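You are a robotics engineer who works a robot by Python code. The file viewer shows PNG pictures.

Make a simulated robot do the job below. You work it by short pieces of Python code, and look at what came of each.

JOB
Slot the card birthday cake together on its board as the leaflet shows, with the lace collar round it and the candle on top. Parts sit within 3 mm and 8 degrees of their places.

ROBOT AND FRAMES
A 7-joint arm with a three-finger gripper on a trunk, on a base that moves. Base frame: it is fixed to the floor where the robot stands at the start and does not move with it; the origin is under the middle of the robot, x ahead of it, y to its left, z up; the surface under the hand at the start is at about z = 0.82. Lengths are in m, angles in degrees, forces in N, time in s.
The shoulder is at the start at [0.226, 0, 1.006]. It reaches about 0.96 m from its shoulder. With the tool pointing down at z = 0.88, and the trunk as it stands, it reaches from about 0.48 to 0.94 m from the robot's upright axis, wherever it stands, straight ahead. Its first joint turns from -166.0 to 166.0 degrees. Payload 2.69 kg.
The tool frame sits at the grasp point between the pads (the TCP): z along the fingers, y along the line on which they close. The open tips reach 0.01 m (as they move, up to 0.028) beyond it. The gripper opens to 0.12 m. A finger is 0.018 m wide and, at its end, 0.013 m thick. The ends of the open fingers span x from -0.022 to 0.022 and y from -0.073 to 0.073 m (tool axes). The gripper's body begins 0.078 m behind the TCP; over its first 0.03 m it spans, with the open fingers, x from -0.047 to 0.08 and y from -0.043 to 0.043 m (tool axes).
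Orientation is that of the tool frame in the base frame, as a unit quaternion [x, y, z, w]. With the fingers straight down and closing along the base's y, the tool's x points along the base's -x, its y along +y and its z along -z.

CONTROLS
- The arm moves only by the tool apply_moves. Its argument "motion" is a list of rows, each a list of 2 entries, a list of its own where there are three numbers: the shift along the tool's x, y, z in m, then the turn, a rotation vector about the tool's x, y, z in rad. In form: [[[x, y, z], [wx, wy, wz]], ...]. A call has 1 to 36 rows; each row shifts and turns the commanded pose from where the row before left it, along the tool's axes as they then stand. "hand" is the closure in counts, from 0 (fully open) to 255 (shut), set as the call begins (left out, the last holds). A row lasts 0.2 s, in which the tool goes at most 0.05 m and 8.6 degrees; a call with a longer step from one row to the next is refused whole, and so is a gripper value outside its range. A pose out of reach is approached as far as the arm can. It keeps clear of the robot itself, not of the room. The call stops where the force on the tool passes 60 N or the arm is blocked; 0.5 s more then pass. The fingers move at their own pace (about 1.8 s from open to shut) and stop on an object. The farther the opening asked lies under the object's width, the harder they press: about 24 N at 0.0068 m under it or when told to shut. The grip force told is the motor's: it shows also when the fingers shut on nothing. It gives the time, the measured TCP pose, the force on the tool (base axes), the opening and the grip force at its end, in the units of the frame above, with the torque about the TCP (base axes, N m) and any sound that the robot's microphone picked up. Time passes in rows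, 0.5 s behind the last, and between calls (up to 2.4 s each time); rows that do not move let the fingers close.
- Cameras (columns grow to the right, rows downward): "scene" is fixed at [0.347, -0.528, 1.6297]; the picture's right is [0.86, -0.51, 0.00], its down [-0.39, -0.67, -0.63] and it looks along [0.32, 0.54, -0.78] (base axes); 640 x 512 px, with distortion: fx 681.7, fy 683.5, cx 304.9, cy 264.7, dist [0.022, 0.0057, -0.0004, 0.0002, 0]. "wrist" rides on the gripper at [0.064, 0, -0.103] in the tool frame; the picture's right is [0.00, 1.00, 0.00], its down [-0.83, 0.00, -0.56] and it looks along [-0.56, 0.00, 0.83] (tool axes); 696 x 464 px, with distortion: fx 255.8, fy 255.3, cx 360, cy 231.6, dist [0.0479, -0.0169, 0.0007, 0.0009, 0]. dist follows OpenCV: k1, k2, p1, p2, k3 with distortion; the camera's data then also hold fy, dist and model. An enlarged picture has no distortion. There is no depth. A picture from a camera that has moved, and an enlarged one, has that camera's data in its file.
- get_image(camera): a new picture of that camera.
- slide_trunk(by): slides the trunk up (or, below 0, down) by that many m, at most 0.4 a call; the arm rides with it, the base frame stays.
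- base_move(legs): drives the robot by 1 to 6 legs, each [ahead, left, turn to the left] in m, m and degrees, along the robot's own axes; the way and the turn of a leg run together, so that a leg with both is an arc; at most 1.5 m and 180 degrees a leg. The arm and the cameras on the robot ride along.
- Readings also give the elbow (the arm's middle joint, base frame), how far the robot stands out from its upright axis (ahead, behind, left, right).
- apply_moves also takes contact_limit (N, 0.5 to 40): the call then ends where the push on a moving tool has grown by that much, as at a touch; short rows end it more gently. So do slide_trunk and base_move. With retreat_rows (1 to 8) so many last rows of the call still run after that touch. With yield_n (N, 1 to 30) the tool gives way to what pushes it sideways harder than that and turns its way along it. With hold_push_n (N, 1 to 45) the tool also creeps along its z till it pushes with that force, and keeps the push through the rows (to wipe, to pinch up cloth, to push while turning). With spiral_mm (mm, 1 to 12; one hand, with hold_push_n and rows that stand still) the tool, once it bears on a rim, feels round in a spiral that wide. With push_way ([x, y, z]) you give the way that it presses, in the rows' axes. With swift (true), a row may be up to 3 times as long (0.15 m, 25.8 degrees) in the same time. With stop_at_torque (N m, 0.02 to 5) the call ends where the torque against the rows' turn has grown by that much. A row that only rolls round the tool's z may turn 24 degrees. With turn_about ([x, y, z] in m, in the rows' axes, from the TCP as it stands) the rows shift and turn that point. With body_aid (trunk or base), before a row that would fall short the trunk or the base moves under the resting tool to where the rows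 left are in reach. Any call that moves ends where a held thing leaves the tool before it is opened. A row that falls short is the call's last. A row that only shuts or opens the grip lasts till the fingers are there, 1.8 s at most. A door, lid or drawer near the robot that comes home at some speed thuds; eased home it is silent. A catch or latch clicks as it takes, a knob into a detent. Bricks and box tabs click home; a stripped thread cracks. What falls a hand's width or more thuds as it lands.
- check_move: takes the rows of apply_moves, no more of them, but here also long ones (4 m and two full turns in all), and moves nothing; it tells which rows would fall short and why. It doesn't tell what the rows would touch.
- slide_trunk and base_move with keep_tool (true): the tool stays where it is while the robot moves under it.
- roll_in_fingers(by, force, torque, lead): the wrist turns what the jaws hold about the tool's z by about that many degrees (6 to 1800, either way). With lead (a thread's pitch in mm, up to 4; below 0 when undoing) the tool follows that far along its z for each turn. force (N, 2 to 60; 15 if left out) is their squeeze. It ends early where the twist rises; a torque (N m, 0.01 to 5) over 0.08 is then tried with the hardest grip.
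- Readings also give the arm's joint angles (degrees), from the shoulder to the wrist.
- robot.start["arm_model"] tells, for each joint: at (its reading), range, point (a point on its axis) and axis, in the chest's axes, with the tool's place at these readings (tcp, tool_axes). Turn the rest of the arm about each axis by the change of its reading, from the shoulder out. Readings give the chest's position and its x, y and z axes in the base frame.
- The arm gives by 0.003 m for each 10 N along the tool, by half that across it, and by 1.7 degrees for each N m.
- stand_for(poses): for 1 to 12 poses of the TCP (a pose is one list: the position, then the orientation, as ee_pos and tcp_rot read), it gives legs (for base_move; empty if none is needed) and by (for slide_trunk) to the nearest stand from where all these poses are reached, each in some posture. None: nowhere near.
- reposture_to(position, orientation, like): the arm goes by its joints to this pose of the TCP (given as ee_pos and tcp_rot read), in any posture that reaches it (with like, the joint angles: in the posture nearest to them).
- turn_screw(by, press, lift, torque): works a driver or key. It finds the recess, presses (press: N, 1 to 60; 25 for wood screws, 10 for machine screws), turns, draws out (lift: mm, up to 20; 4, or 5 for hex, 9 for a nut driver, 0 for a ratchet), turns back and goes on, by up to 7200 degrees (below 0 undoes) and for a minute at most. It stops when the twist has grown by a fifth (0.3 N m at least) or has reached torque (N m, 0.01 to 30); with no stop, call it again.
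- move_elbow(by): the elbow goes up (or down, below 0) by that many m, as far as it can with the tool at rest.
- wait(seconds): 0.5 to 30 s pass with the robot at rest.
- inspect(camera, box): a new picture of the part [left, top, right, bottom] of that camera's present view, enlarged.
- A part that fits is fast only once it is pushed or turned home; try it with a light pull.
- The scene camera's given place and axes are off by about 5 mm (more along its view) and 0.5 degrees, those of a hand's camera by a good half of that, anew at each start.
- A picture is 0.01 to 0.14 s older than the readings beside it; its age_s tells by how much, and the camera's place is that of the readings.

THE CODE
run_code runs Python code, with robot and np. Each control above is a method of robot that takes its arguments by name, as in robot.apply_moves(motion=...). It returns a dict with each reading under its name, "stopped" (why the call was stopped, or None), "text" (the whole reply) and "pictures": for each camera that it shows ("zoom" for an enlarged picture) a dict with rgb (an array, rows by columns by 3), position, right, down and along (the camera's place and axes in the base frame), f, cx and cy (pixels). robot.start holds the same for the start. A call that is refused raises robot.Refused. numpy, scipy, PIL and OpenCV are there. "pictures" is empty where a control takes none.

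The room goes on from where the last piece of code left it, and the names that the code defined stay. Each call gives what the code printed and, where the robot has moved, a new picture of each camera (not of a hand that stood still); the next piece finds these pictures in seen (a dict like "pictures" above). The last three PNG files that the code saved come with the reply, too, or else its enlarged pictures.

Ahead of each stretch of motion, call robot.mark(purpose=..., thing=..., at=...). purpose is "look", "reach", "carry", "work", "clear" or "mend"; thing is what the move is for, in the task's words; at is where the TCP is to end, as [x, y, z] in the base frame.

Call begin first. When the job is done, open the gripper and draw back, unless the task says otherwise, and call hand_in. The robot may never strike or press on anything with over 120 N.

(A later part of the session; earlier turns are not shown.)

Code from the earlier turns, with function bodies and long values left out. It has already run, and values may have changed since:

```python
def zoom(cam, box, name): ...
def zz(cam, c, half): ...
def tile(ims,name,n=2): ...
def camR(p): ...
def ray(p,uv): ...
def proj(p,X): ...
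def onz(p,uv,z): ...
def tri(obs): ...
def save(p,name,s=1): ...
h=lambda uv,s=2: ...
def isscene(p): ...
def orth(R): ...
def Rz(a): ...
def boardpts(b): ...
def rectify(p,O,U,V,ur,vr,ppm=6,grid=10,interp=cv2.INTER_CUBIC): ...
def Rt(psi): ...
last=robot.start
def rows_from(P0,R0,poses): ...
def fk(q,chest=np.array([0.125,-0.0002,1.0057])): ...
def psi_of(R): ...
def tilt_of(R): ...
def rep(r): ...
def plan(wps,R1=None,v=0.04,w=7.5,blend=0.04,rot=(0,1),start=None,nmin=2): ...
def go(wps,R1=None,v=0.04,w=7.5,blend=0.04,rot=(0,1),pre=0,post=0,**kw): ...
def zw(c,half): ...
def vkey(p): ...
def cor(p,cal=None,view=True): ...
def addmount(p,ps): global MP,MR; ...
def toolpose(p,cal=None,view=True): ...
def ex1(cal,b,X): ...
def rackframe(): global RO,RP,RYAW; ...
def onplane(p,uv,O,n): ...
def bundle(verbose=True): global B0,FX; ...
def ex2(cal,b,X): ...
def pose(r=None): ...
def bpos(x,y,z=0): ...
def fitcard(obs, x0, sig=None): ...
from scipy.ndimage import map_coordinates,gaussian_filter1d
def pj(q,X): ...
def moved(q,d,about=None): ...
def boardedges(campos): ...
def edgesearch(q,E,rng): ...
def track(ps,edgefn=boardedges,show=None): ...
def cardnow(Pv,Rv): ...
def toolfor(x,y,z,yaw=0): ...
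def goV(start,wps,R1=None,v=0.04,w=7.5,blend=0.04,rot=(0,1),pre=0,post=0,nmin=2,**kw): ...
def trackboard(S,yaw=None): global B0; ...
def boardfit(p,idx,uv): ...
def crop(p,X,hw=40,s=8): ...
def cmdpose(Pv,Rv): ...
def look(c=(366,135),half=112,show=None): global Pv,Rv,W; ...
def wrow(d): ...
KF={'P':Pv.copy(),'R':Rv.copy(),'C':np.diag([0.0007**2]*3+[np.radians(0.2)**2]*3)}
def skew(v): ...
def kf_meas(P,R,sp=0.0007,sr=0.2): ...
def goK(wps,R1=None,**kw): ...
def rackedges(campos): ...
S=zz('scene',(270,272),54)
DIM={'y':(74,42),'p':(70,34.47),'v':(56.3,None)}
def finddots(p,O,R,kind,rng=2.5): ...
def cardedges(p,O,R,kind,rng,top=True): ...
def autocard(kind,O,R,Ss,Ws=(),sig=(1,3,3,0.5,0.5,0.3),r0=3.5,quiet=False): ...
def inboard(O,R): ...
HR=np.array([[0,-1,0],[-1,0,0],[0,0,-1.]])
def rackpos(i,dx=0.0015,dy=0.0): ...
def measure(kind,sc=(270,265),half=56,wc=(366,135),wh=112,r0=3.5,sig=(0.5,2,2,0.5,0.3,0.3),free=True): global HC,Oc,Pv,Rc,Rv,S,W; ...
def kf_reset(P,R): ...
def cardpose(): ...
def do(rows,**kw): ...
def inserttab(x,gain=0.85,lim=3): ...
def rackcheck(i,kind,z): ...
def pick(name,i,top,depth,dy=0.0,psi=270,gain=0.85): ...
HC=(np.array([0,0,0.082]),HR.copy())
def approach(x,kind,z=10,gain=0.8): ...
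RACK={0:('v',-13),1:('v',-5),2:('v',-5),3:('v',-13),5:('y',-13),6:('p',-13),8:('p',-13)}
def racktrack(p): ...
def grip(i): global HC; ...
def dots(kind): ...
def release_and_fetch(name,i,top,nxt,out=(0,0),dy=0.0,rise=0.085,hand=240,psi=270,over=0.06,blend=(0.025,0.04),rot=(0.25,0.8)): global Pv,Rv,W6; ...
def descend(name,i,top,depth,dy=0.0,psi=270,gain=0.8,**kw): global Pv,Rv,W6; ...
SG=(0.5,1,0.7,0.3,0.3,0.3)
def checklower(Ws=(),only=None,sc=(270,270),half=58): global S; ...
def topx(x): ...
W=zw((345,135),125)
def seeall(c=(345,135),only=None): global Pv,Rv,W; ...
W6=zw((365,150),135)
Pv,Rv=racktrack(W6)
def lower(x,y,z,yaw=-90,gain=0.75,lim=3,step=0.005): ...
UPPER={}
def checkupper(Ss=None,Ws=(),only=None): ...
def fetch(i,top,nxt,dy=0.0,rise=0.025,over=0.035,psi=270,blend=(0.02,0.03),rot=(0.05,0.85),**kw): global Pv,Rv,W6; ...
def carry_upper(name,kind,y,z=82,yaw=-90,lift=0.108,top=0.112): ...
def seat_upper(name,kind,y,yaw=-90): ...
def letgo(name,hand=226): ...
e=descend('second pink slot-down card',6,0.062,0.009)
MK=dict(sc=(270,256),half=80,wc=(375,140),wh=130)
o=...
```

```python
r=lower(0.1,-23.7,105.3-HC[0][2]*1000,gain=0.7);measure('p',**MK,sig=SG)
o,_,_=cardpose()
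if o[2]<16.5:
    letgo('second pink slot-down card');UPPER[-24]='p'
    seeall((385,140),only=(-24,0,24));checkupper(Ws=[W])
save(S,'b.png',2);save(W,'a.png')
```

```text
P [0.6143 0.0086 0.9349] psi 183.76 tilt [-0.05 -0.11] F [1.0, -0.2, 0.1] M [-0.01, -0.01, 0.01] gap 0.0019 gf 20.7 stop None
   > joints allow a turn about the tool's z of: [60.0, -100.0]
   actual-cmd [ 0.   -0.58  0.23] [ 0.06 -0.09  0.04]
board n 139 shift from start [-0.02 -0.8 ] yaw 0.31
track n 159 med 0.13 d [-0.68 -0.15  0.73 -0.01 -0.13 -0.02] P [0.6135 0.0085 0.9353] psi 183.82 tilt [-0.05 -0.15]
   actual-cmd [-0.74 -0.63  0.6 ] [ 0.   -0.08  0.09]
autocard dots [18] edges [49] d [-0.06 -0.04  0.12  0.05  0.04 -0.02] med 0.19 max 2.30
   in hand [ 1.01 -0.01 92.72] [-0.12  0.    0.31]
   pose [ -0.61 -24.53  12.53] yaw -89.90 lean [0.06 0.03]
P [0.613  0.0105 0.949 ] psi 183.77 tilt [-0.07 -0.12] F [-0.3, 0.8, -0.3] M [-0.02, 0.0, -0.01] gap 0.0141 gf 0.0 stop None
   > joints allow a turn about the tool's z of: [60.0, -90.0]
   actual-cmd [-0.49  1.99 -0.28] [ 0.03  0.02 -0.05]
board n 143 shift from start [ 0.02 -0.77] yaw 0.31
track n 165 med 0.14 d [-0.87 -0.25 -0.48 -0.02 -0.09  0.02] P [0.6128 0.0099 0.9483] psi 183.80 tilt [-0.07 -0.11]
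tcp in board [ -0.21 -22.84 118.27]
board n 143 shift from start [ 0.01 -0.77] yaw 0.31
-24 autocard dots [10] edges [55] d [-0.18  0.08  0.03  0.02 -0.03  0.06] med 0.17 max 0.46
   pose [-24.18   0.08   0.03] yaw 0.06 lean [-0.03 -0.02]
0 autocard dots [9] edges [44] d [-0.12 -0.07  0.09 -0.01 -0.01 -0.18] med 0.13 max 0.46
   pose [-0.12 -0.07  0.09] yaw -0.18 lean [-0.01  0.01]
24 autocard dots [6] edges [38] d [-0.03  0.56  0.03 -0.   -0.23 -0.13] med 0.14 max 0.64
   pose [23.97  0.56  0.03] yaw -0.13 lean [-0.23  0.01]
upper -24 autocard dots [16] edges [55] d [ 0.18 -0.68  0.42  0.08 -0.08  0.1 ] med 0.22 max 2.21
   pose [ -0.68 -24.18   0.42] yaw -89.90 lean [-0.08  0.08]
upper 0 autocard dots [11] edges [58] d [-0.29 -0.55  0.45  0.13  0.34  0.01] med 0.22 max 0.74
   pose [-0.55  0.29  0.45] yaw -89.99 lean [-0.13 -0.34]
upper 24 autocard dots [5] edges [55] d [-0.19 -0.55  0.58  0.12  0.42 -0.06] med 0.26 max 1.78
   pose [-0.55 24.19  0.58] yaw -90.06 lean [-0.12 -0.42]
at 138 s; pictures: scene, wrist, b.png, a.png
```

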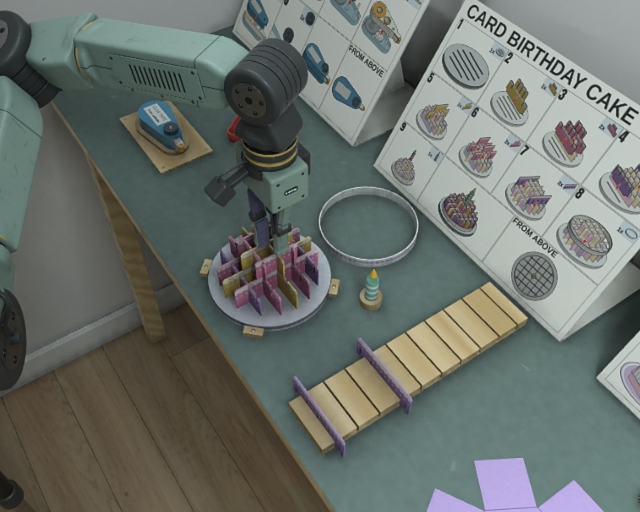

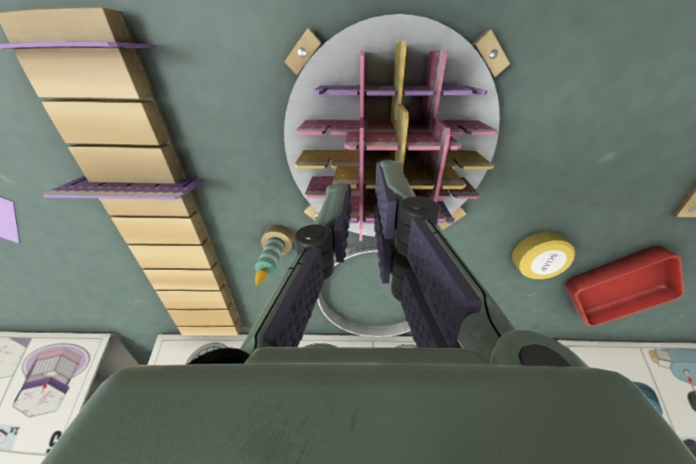

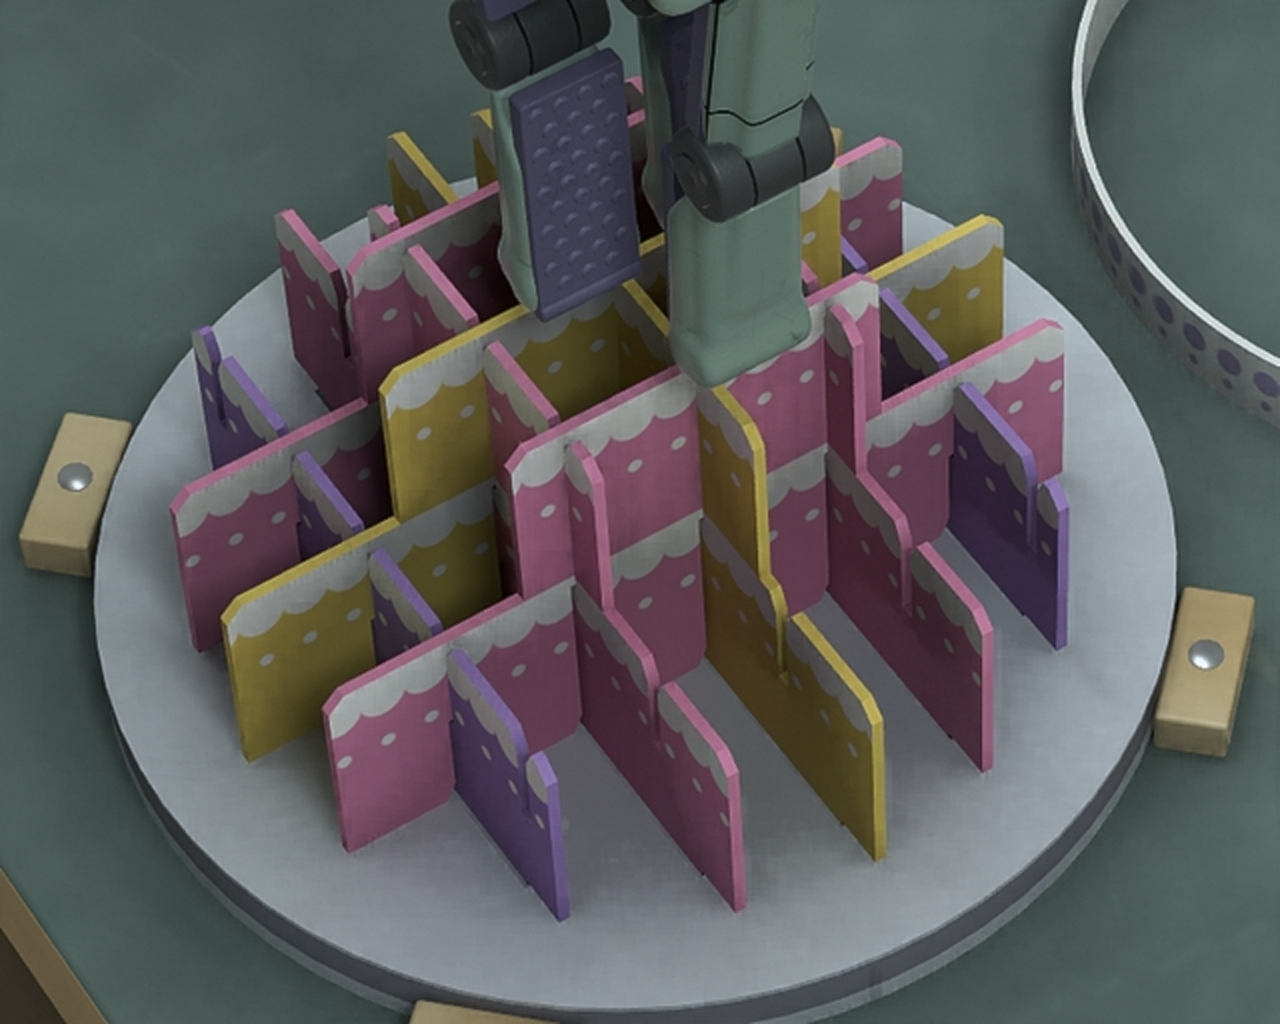

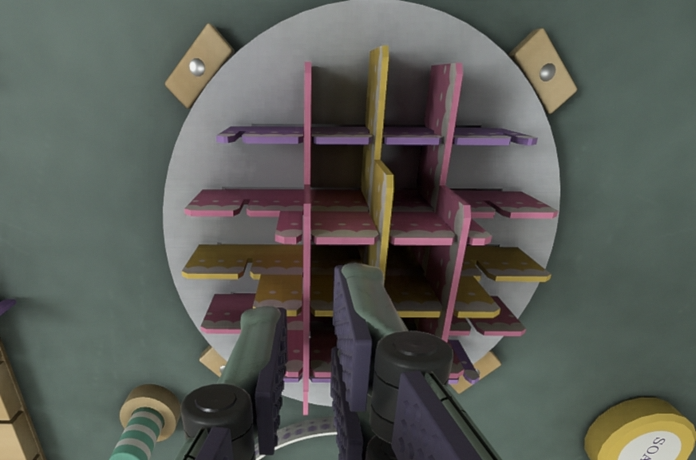

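```python
fetch(3,0.027,'first purple slot-down card',dy=0.038,over=0.06,blend=(0.02,0.04))
save(W6,'a.png')
```

```text
P [ 0.6557 -0.1574  0.8966] psi 273.34 tilt [-0.19 -0.  ] F [-0.1, 0.3, 0.3] M [-0.03, 0.0, -0.01] gap 0.0141 gf 0.1 stop None
   > joints allow a turn about the tool's z of: [160.0, -190.0]
   actual-cmd [ 1.   -0.62 -0.55] [-0.    0.19  0.21]
racktrack n 116 med 0.05 d [-0.7   0.73 -1.49  0.01 -0.08  0.1 ] P [ 0.6556 -0.1584  0.8954] psi 273.40 tilt [-0.14 -0.01]
target [ 0.6547 -0.1567  0.8972]
at 142 s; pictures: scene, wrist, a.png
```

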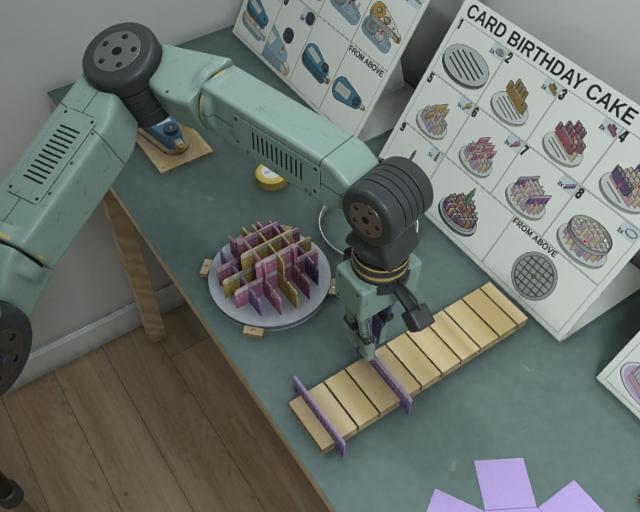

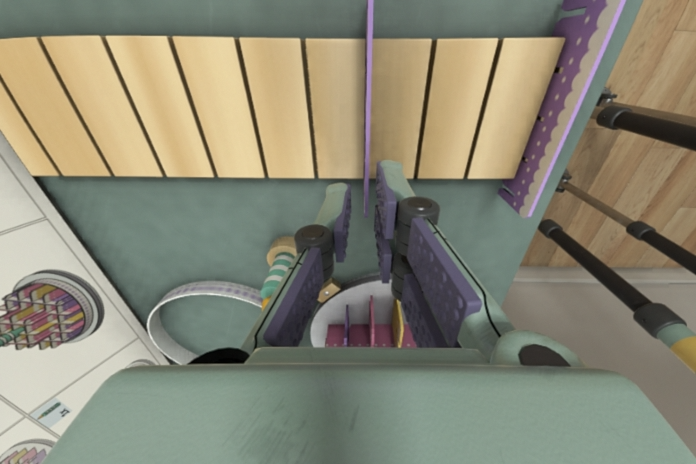

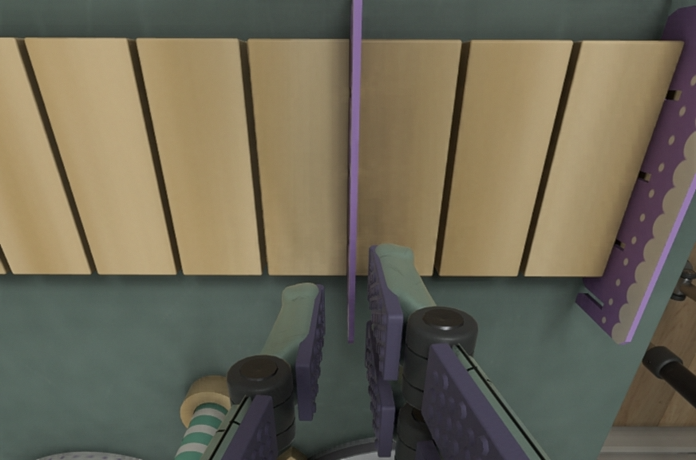

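```python
DIM['u']=DIM['v']
def cardedges(p,O,R,kind,rng,top=True):
    q=cor(p);L,Tt=DIM[kind];E=[]
    sg=np.sign((q['position']-O)@R[:,1])
    us=[(u,40) for u in np.arange(52 if Tt else 29,L-3.5,1.5) if abs(u-48)>3.2]+([(u,75) for u in np.arange(4,Tt-3.2,1.5) if abs(u-24)>3.2] if Tt else [(u,40) for u in np.arange(4,21,1.5)])
    if kind=='u': us=[(u,40) for u in np.arange(-12,52,2.)]
    for u,z in us:
        for s in(-1,1): E.append(((s,sg*u,z),(0,1,0),(s,0,0)))
    for xx in (-0.4,-0.2,0,0.2,0.4): E.append(((xx,sg*L,37),(1,0,0),(0,sg,0)))
    X,T,N=(np.array(z,float) for z in zip(*E));Xw=O+X@R.T/1000
    u=pj(q,Xw);t=pj(q,Xw+T@R.T*1e-4)-u;t/=np.linalg.norm(t,axis=1)[:,None];n=np.c_[-t[:,1],t[:,0]];n*=np.sign(((pj(q,Xw+N@R.T*1e-4)-u)*n).sum(1))[:,None]
    im=p['rgb'].astype(float)@{'y':[0.6,0.6,-1.0],'p':[1.0,-1.1,0.3],'v':[0.3,-1.1,1.0],'u':[0.1,-1.0,1.1]}[kind];out=[]
    for i in range(len(X)):
        rr=rng*(3 if T[i,0] else 1);ss=np.arange(-rr-3,rr+3.01,0.25);pts=u[i]+ss[:,None]*n[i]
        if pts.min()<1 or pts[:,0].max()>im.shape[1]-2 or pts[:,1].max()>im.shape[0]-2: continue
        g=-gaussian_filter1d(map_coordinates(im,[pts[:,1],pts[:,0]],order=1),2.5,order=1)*4;j=12+np.argmax(g[12:-12])
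        if g[j]<8 or j in(12,len(ss)-13): continue
        dj=0.5*(g[j-1]-g[j+1])/(g[j-1]-2*g[j]+g[j+1]-1e-9);out.append((X[i],u[i]+(ss[j]+0.25*dj)*n[i],n[i]))
    return out
RACK[3]=('u',-13);RACK[0]=('u',-13)
e=descend('first purple slot-down card',3,0.027,0.0105,dy=0.038)
MK=dict(sc=(264,252),half=72,wc=(310,130),wh=130)
if abs(e[0])<1.8 and abs(e[2])<2 and grip(3):
    T,TR=toolfor(0,48.5,50,-90)
    robot.mark(purpose='carry',thing='first purple slot-down card',at=T.tolist())
    P=KF['P']
    rows,ps=plan([P+[0,0,0.112],[T[0],T[1]+0.006,P[2]+0.115],T],TR,v=0.028,blend=[0.04,0.025],rot=(0.15,0.8),start=(KF['P'],KF['R']))
    c=robot.check_move(motion=rows);print(len(rows),c['text'])
    if 'every row' in c['text']:
        do(rows);measure('u',**MK,sig=SG);save(W,'a.png',2);save(S,'b.png',2)
```

```text
P [ 0.6541 -0.1559  0.8817] psi 273.37 tilt [-0.2   0.02] F [-0.4, 0.4, 0.3] M [0.02, 0.03, -0.02] gap 0.0141 gf 0.1 stop None
   > joints allow a turn about the tool's z of: [160.0, -190.0]
   actual-cmd [0.5  0.85 3.05] [0.02 0.2  0.24]
racktrack n 141 med 0.07 d [-1.01 -0.73 -2.99  0.02 -0.12  0.08] P [ 0.654  -0.1573  0.8802] psi 273.39 tilt [-0.17 -0.11]
off [ 0.43 -0.54  1.53]
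in hand [37.3396 -0.2    58.0947]
P [ 0.6538 -0.1566  0.8818] psi 272.77 tilt [-0.21 -0.05] F [-0.3, 0.7, 0.6] M [0.02, 0.01, 0.03] gap 0.0022 gf 20.7 stop None
   > mean force: [-0.04, 0.06, -0.15]
   > joints allow a turn about the tool's z of: [160.0, -190.0]
22 every row is in reach
P [0.6477 0.0824 0.9394] psi 183.48 tilt [-0.13 -0.06] F [0.4, 0.9, 0.0] M [-0.03, -0.02, -0.01] gap 0.0022 gf 20.6 stop None
   > joints allow a turn about the tool's z of: [40.0, -80.0]
   actual-cmd [ 1.63 -1.2   1.34] [-0.06  0.03 -0.06]
board n 113 shift from start [ 0.02 -0.77] yaw 0.31
track n 104 med 0.08 d [-1.5  -0.84 -0.55 -0.06  0.    0.08] P [0.6473 0.0824 0.9397] psi 183.68 tilt [-0.11  0.05]
   actual-cmd [ 0.49 -0.92  1.12] [ 0.   -0.01  0.22]
autocard dots [11] edges [58] d [ 0.19  0.04 -0.73 -0.05 -0.06 -0.  ] med 0.44 max 0.92
   in hand [37.3  -0.39 58.82] [ 0.06 -0.05  0.12]
   pose [ 1.12 46.93 50.92] yaw -89.85 lean [0.06 0.01]
at 148 s; pictures: scene, wrist, a.png, b.png
```

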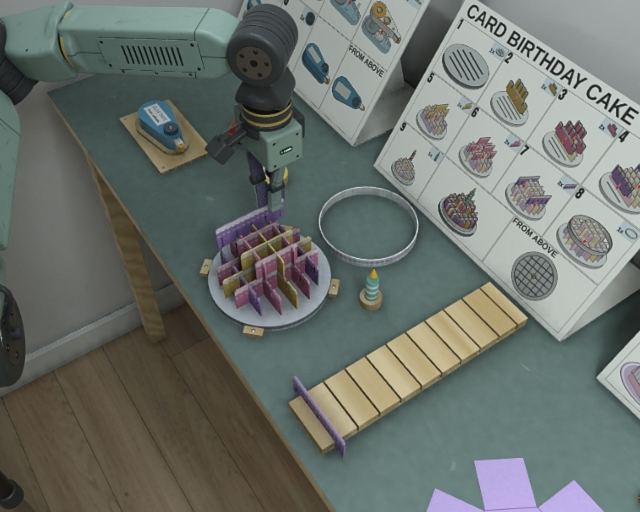

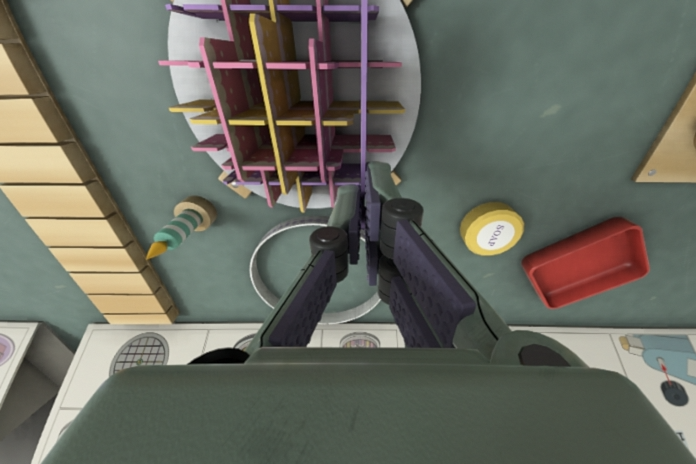

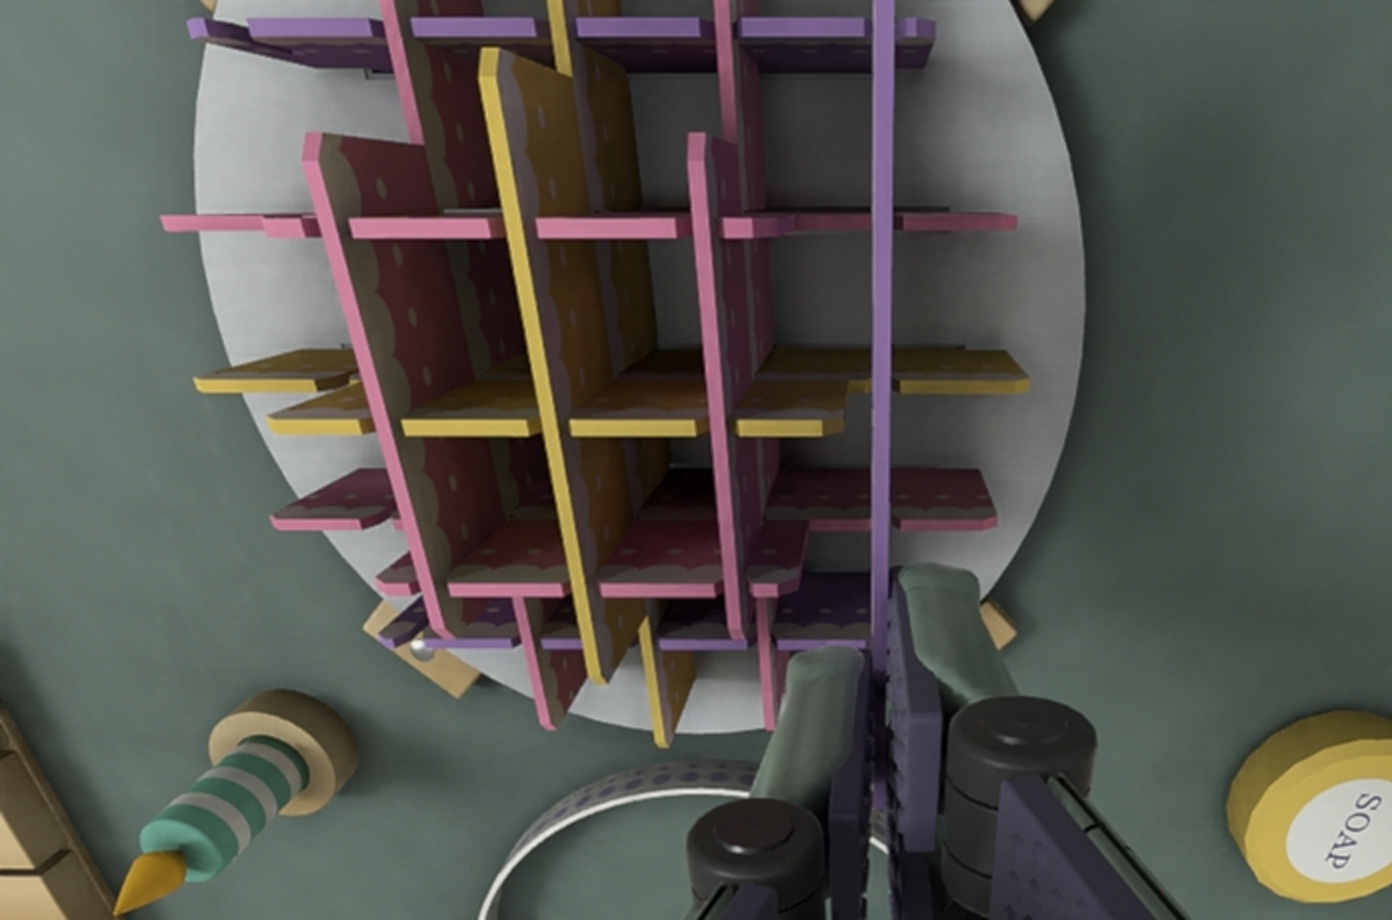

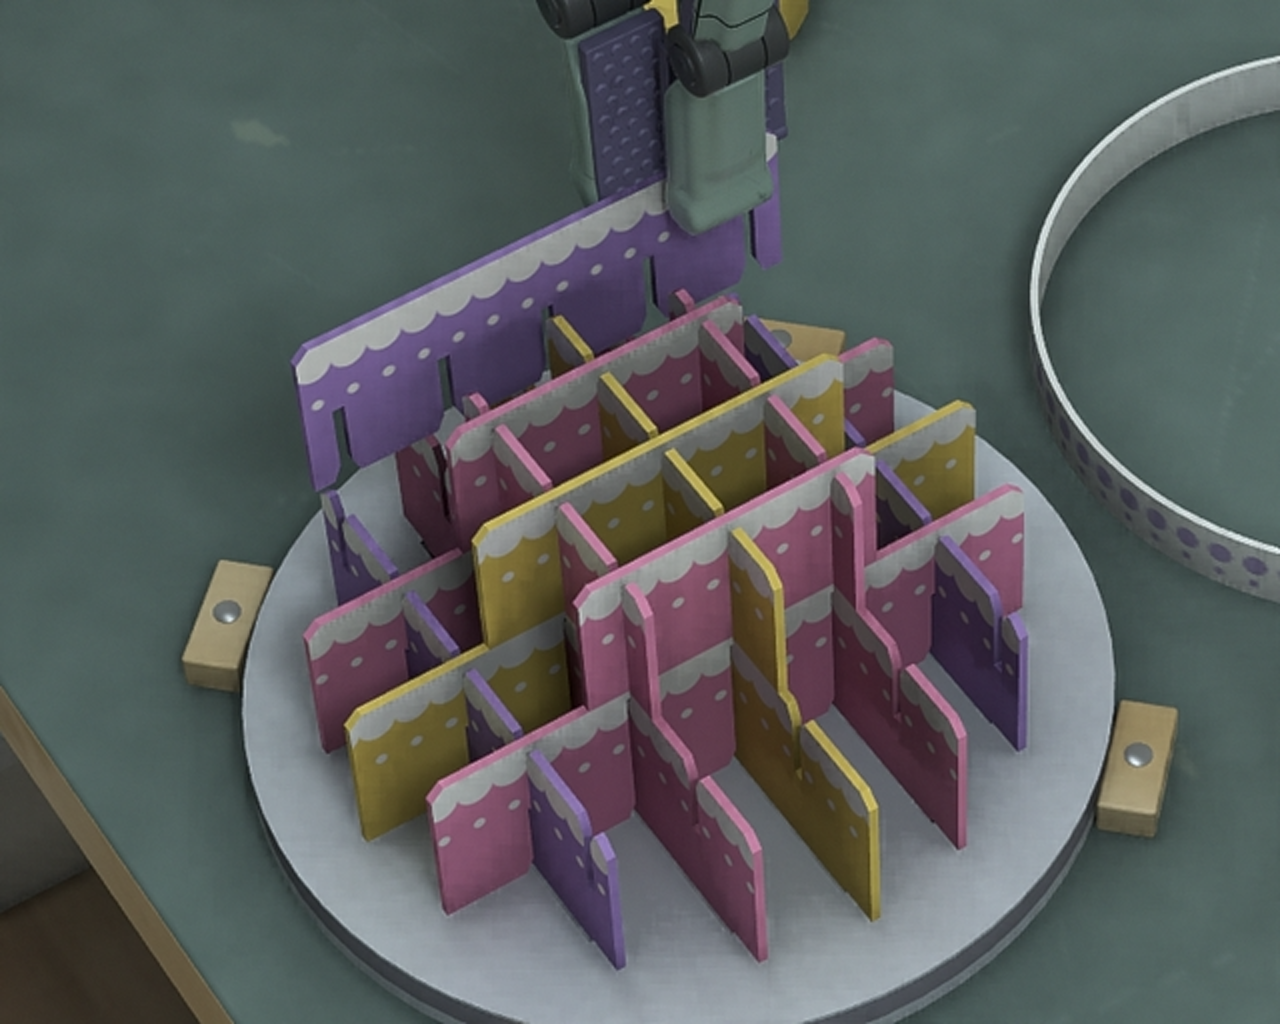

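```python
robot.mark(purpose='work',thing='first purple slot-down card',at=toolfor(0,48,12,-90)[0].tolist())
r=lower(0,48.2,26,lim=2.5,step=0.004);measure('u',**MK,sig=SG)
o,_,_=cardpose()
if not r['stopped'] and abs(o[1]-48.2)<1.5 and abs(o[0])<2.5:
    r=lower(-0.1,48.2,70.2-HC[0][2]*1000,lim=2.5,step=0.004);measure('u',**MK,sig=SG)
    o,_,_=cardpose()
    if o[2]<14.5:
        letgo('first purple slot-down card',hand=227);UPPER[48]='u'
        seeall((320,130),only=(99,));checkupper(Ws=[W],only=(48,))
save(S,'b.png',2);save(W,'a.png',2)
```

```text
P [0.6459 0.0843 0.9142] psi 183.44 tilt [-0.1  -0.07] F [0.6, -0.4, -0.3] M [-0.02, -0.01, 0.0] gap 0.0022 gf 20.4 stop None
   > joints allow a turn about the tool's z of: [40.0, -100.0]
   actual-cmd [-0.04  0.49 -0.  ] [-0.16  0.02  0.05]
board n 106 shift from start [ 0.02 -0.79] yaw 0.31
track n 83 med 0.08 d [ 0.02 -0.14  0.86 -0.1  -0.01  0.17] P [0.6458 0.0845 0.9137] psi 183.69 tilt [-0.16 -0.1 ]
   actual-cmd [-0.14  0.57 -0.47] [-0.17  0.08  0.29]
autocard dots [4] edges [58] d [-0.04  0.19 -0.11  0.08 -0.08  0.12] med 0.34 max 0.74
   in hand [37.11 -0.35 58.93] [ 0.14 -0.13 -0.  ]
   pose [-0.1  49.03 24.77] yaw -89.73 lean [0.04 0.23]
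P [0.6466 0.0828 0.8996] psi 182.96 tilt [-0.11  0.08] F [0.4, 0.1, -0.9] M [-0.03, -0.04, 0.01] gap 0.0022 gf 20.3 stop None
   > joints allow a turn about the tool's z of: [40.0, -120.0]
   actual-cmd [ 0.69 -0.35 -0.95] [-0.12  0.03 -0.29]
board n 107 shift from start [ 0.02 -0.78] yaw 0.31
track n 68 med 0.08 d [-1.5  -0.7   0.18 -0.02 -0.02 -0.01] P [0.646  0.0831 0.8998] psi 183.03 tilt [-0.07 -0.05]
   actual-cmd [ 0.02 -0.03 -0.57] [-0.23 -0.01 -0.17]
autocard dots [3] edges [58] d [ 0.02  0.02  0.05  0.03 -0.05  0.  ] med 0.29 max 0.72
   in hand [37.09 -0.37 58.89] [ 0.19 -0.15 -0.01]
   pose [ 0.17 48.05 10.87] yaw -90.38 lean [-0.08  0.24]
P [0.6452 0.0848 0.9136] psi 182.96 tilt [-0.08  0.07] F [-0.6, -0.3, 0.0] M [-0.03, -0.01, 0.02] gap 0.013 gf 0.0 stop None
   > joints allow a turn about the tool's z of: [40.0, -100.0]
   actual-cmd [-0.84  1.78 -0.22] [ 0.12  0.01 -0.08]
board n 139 shift from start [ 0.03 -0.74] yaw 0.31
track n 86 med 0.11 d [-0.05  0.12  0.28 -0.02  0.01  0.08] P [0.6451 0.0847 0.9136] psi 183.14 tilt [-0.17 -0.05]
tcp in board [36.47 49.87 83.54]
board n 140 shift from start [ 0.03 -0.74] yaw 0.31
upper 48 autocard dots [2] edges [60] d [ 0.07 -0.11  0.87  0.38 -0.01  0.24] med 0.32 max 0.72
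   pose [-0.11 47.93  0.87] yaw -89.76 lean [-0.38  0.01]
at 153 s; pictures: scene, wrist, b.png, a.png
```

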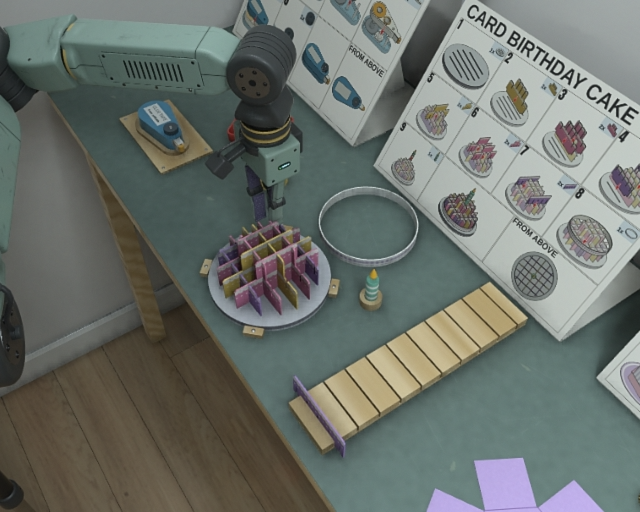

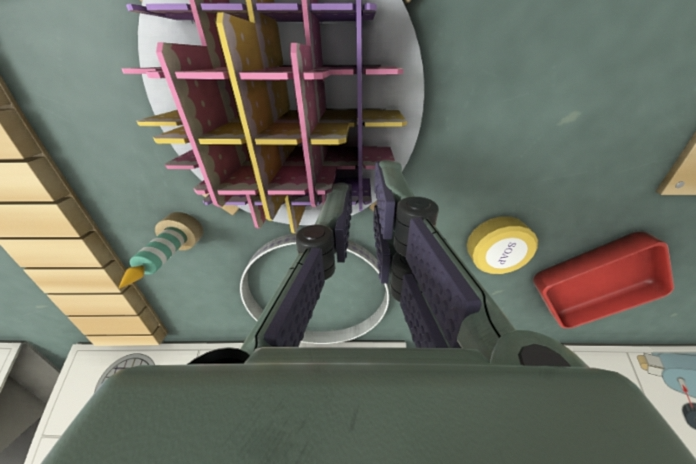

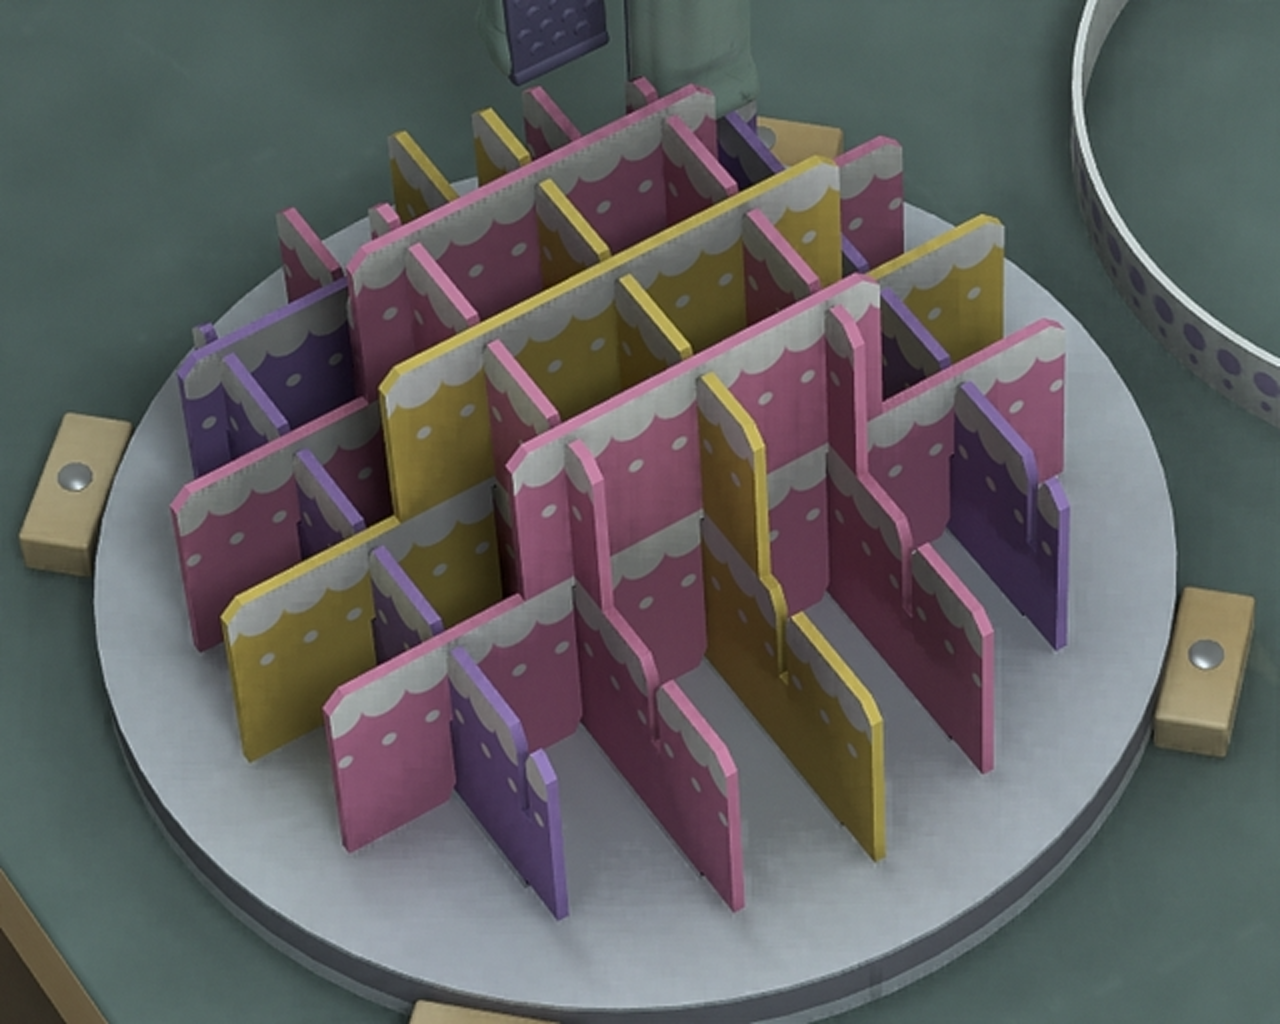

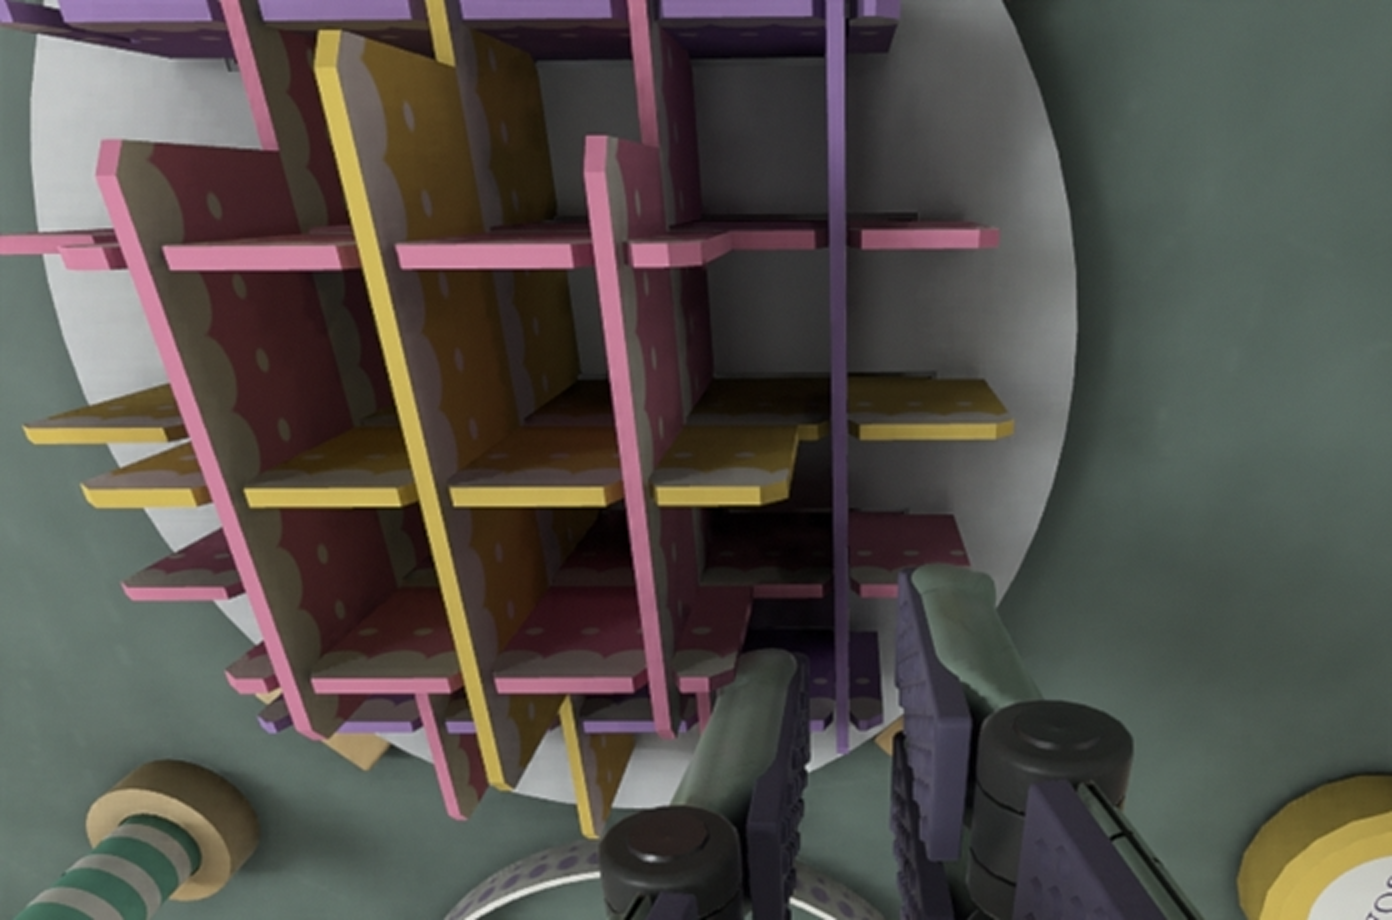

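```python
kf_reset(Pv,Rv)
g=rackpos(0,dy=0.038)+[0.0005,0,0.027+0.027+0.008]
robot.mark(purpose='reach',thing='second purple slot-down card',at=g.tolist())
P,R=KF['P'],KF['R']
ps=[(P+[0.0015,0.001,0.005],R),(P+[0.003,0.003,0.016],R)]
_,ps2=plan([P+[0.006,0.006,0.07],g+[0,0,0.07],g],Rt(270+RYAW),blend=[0.028,0.05],rot=(0.12,0.85),start=ps[-1])
r=do(rows_from(P,R,ps+ps2))
W6=zw((330,150),135);Pv,Rv=racktrack(W6);print(g)
HC=(np.array([0.038,0,0.057]),HR.copy())
T,TR=toolfor(0,-48.5,50,90);P=Pv-[0,0,0.018]
rows,ps=plan([P+[0,0,0.085],[T[0],T[1]-0.02,P[2]+0.09],T,T-[0,0,0.04]],TR,v=0.028,blend=[0.04,0.02,0.002],rot=(0.12,0.6),start=(Pv,Rv))
print(len(rows),robot.check_move(motion=rows)['text']);print(last['text'])
```

```text
P [ 0.5528 -0.1633  0.8969] psi 273.11 tilt [0.07 0.12] F [0.5, 0.1, 0.6] M [0.01, -0.02, 0.01] gap 0.013 gf 0.0 stop None
   > joints allow a turn about the tool's z of: [180.0, -170.0]
   actual-cmd [ 0.53 -1.03 -0.26] [ 0.12 -0.07 -0.02]
racktrack n 123 med 0.05 d [-1.39 -0.19 -1.64  0.01 -0.02  0.08] P [ 0.553  -0.164   0.8954] psi 273.18 tilt [0.15 0.04]
[ 0.5523 -0.1623  0.8972]
28 every row is in reach
time_s: 157.8
ee_pos: [0.5525, -0.1635, 0.8972]
tcp_rot: [0.726, -0.687, 0.0, -0.001]
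contact_force: [0.5, 0.1, 0.6]
moment: [0.01, -0.02, 0.01]
finger_gap: 0.013
grasp_force: 0.0
joint angles: [-40.5, 108.1, 77.3, 126.5, 68.1, 89.2, -0.9]
elbow: [0.5072, 0.1946, 1.1244]
joints allow a turn about the tool's z of: [180.0, -170.0]
trunk travel left (down, up): [-0.583, 0.03]
robot x, y, heading: [-0.0046, -0.0008, 0.1]
stands out: [0.605, 0.306, 0.306, 0.306]
chest position: [0.1251, 0.0003, 1.0056]
chest axes: [[1.0, 0.0, 0.0], [0.0, 1.0, 0.0], [0.0, 0.0, 1.0]]
at 158 s; pictures: scene, wrist, 310_zoom.png
```

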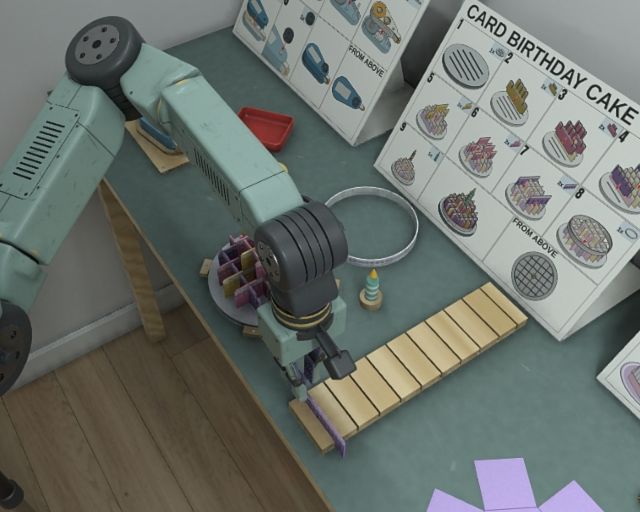

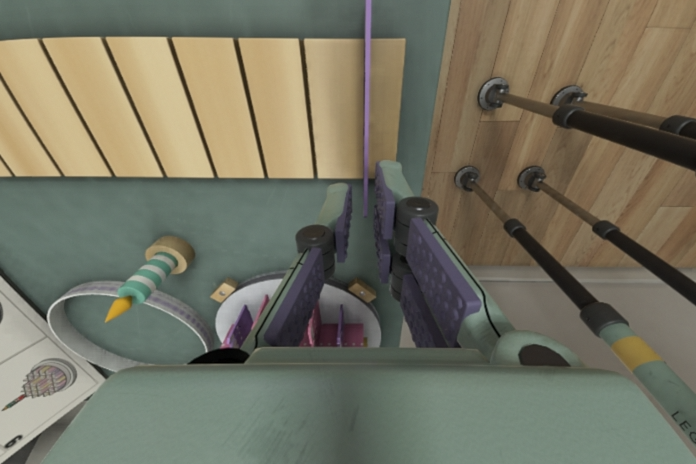

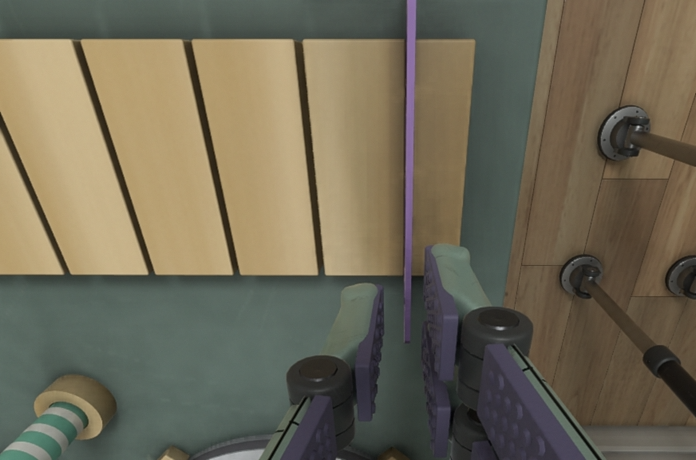

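```python
e=descend('second purple slot-down card',0,0.027,0.011,dy=0.038)
MK=dict(sc=(272,268),half=70,wc=(315,130),wh=130)
if abs(e[0])<1.8 and abs(e[2])<2.2 and grip(0):
    T,TR=toolfor(0,-48.5,50,90)
    robot.mark(purpose='carry',thing='second purple slot-down card',at=T.tolist())
    P=KF['P']
    rows,ps=plan([P+[0,0,0.09],[T[0],T[1]-0.008,P[2]+0.10],T],TR,v=0.025,blend=[0.04,0.025],rot=(0.15,0.78),start=(KF['P'],KF['R']))
    c=robot.check_move(motion=rows);print(len(rows),c['text'])
    if 'every row' in c['text']:
        do(rows);measure('u',**MK,sig=SG);save(W,'a.png',1);save(S,'b.png',2)
```

```text
P [ 0.5535 -0.1609  0.8792] psi 273.14 tilt [0.15 0.  ] F [0.3, -0.1, -0.5] M [-0.02, -0.01, 0.0] gap 0.013 gf 0.1 stop None
   > joints allow a turn about the tool's z of: [180.0, -170.0]
   actual-cmd [1.78 1.45 1.08] [ 0.   -0.15  0.  ]
racktrack n 100 med 0.06 d [-0.24 -0.32 -2.08  0.01 -0.   -0.02] P [ 0.5525 -0.162   0.8777] psi 273.16 tilt [0.14 0.12]
off [ 0.77  0.3  -0.42]
in hand [38.3689 -0.2    55.4968]
P [ 0.5529 -0.1608  0.8789] psi 273.06 tilt [-0.06  0.07] F [-2.5, -0.8, -1.0] M [0.01, 0.05, -0.08] gap 0.002 gf 21.1 stop None
   > mean force: [-0.67, 0.1, -0.09]
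   > joints allow a turn about the tool's z of: [180.0, -170.0]
22 every row is in reach
P [ 0.5771 -0.0191  0.9362] psi 3.20 tilt [-0.07  0.09] F [-0.2, -0.3, 0.7] M [0.01, 0.03, 0.02] gap 0.002 gf 20.0 stop None
   > joints allow a turn about the tool's z of: [250.0, -60.0]
   actual-cmd [ 0.74 -0.84  0.56] [ 0.1  -0.04 -0.33]
board n 131 shift from start [-0.02 -0.81] yaw 0.31
track n 95 med 0.07 d [ 0.27 -0.5  -0.17 -0.01 -0.01 -0.08] P [ 0.5775 -0.0186  0.9363] psi 3.11 tilt [-0.07  0.09]
   actual-cmd [ 0.78 -0.05  0.42] [ 0.06 -0.04 -0.32]
autocard dots [8] edges [58] d [ 0.05  0.21 -0.69 -0.03  0.11  0.24] med 0.19 max 0.51
   in hand [38.16 -0.25 56.18] [-0.11  0.15 -0.12]
   pose [  1.04 -48.97  50.01] yaw 89.81 lean [-0.08  0.02]
at 165 s; pictures: scene, wrist, a.png, b.png
```

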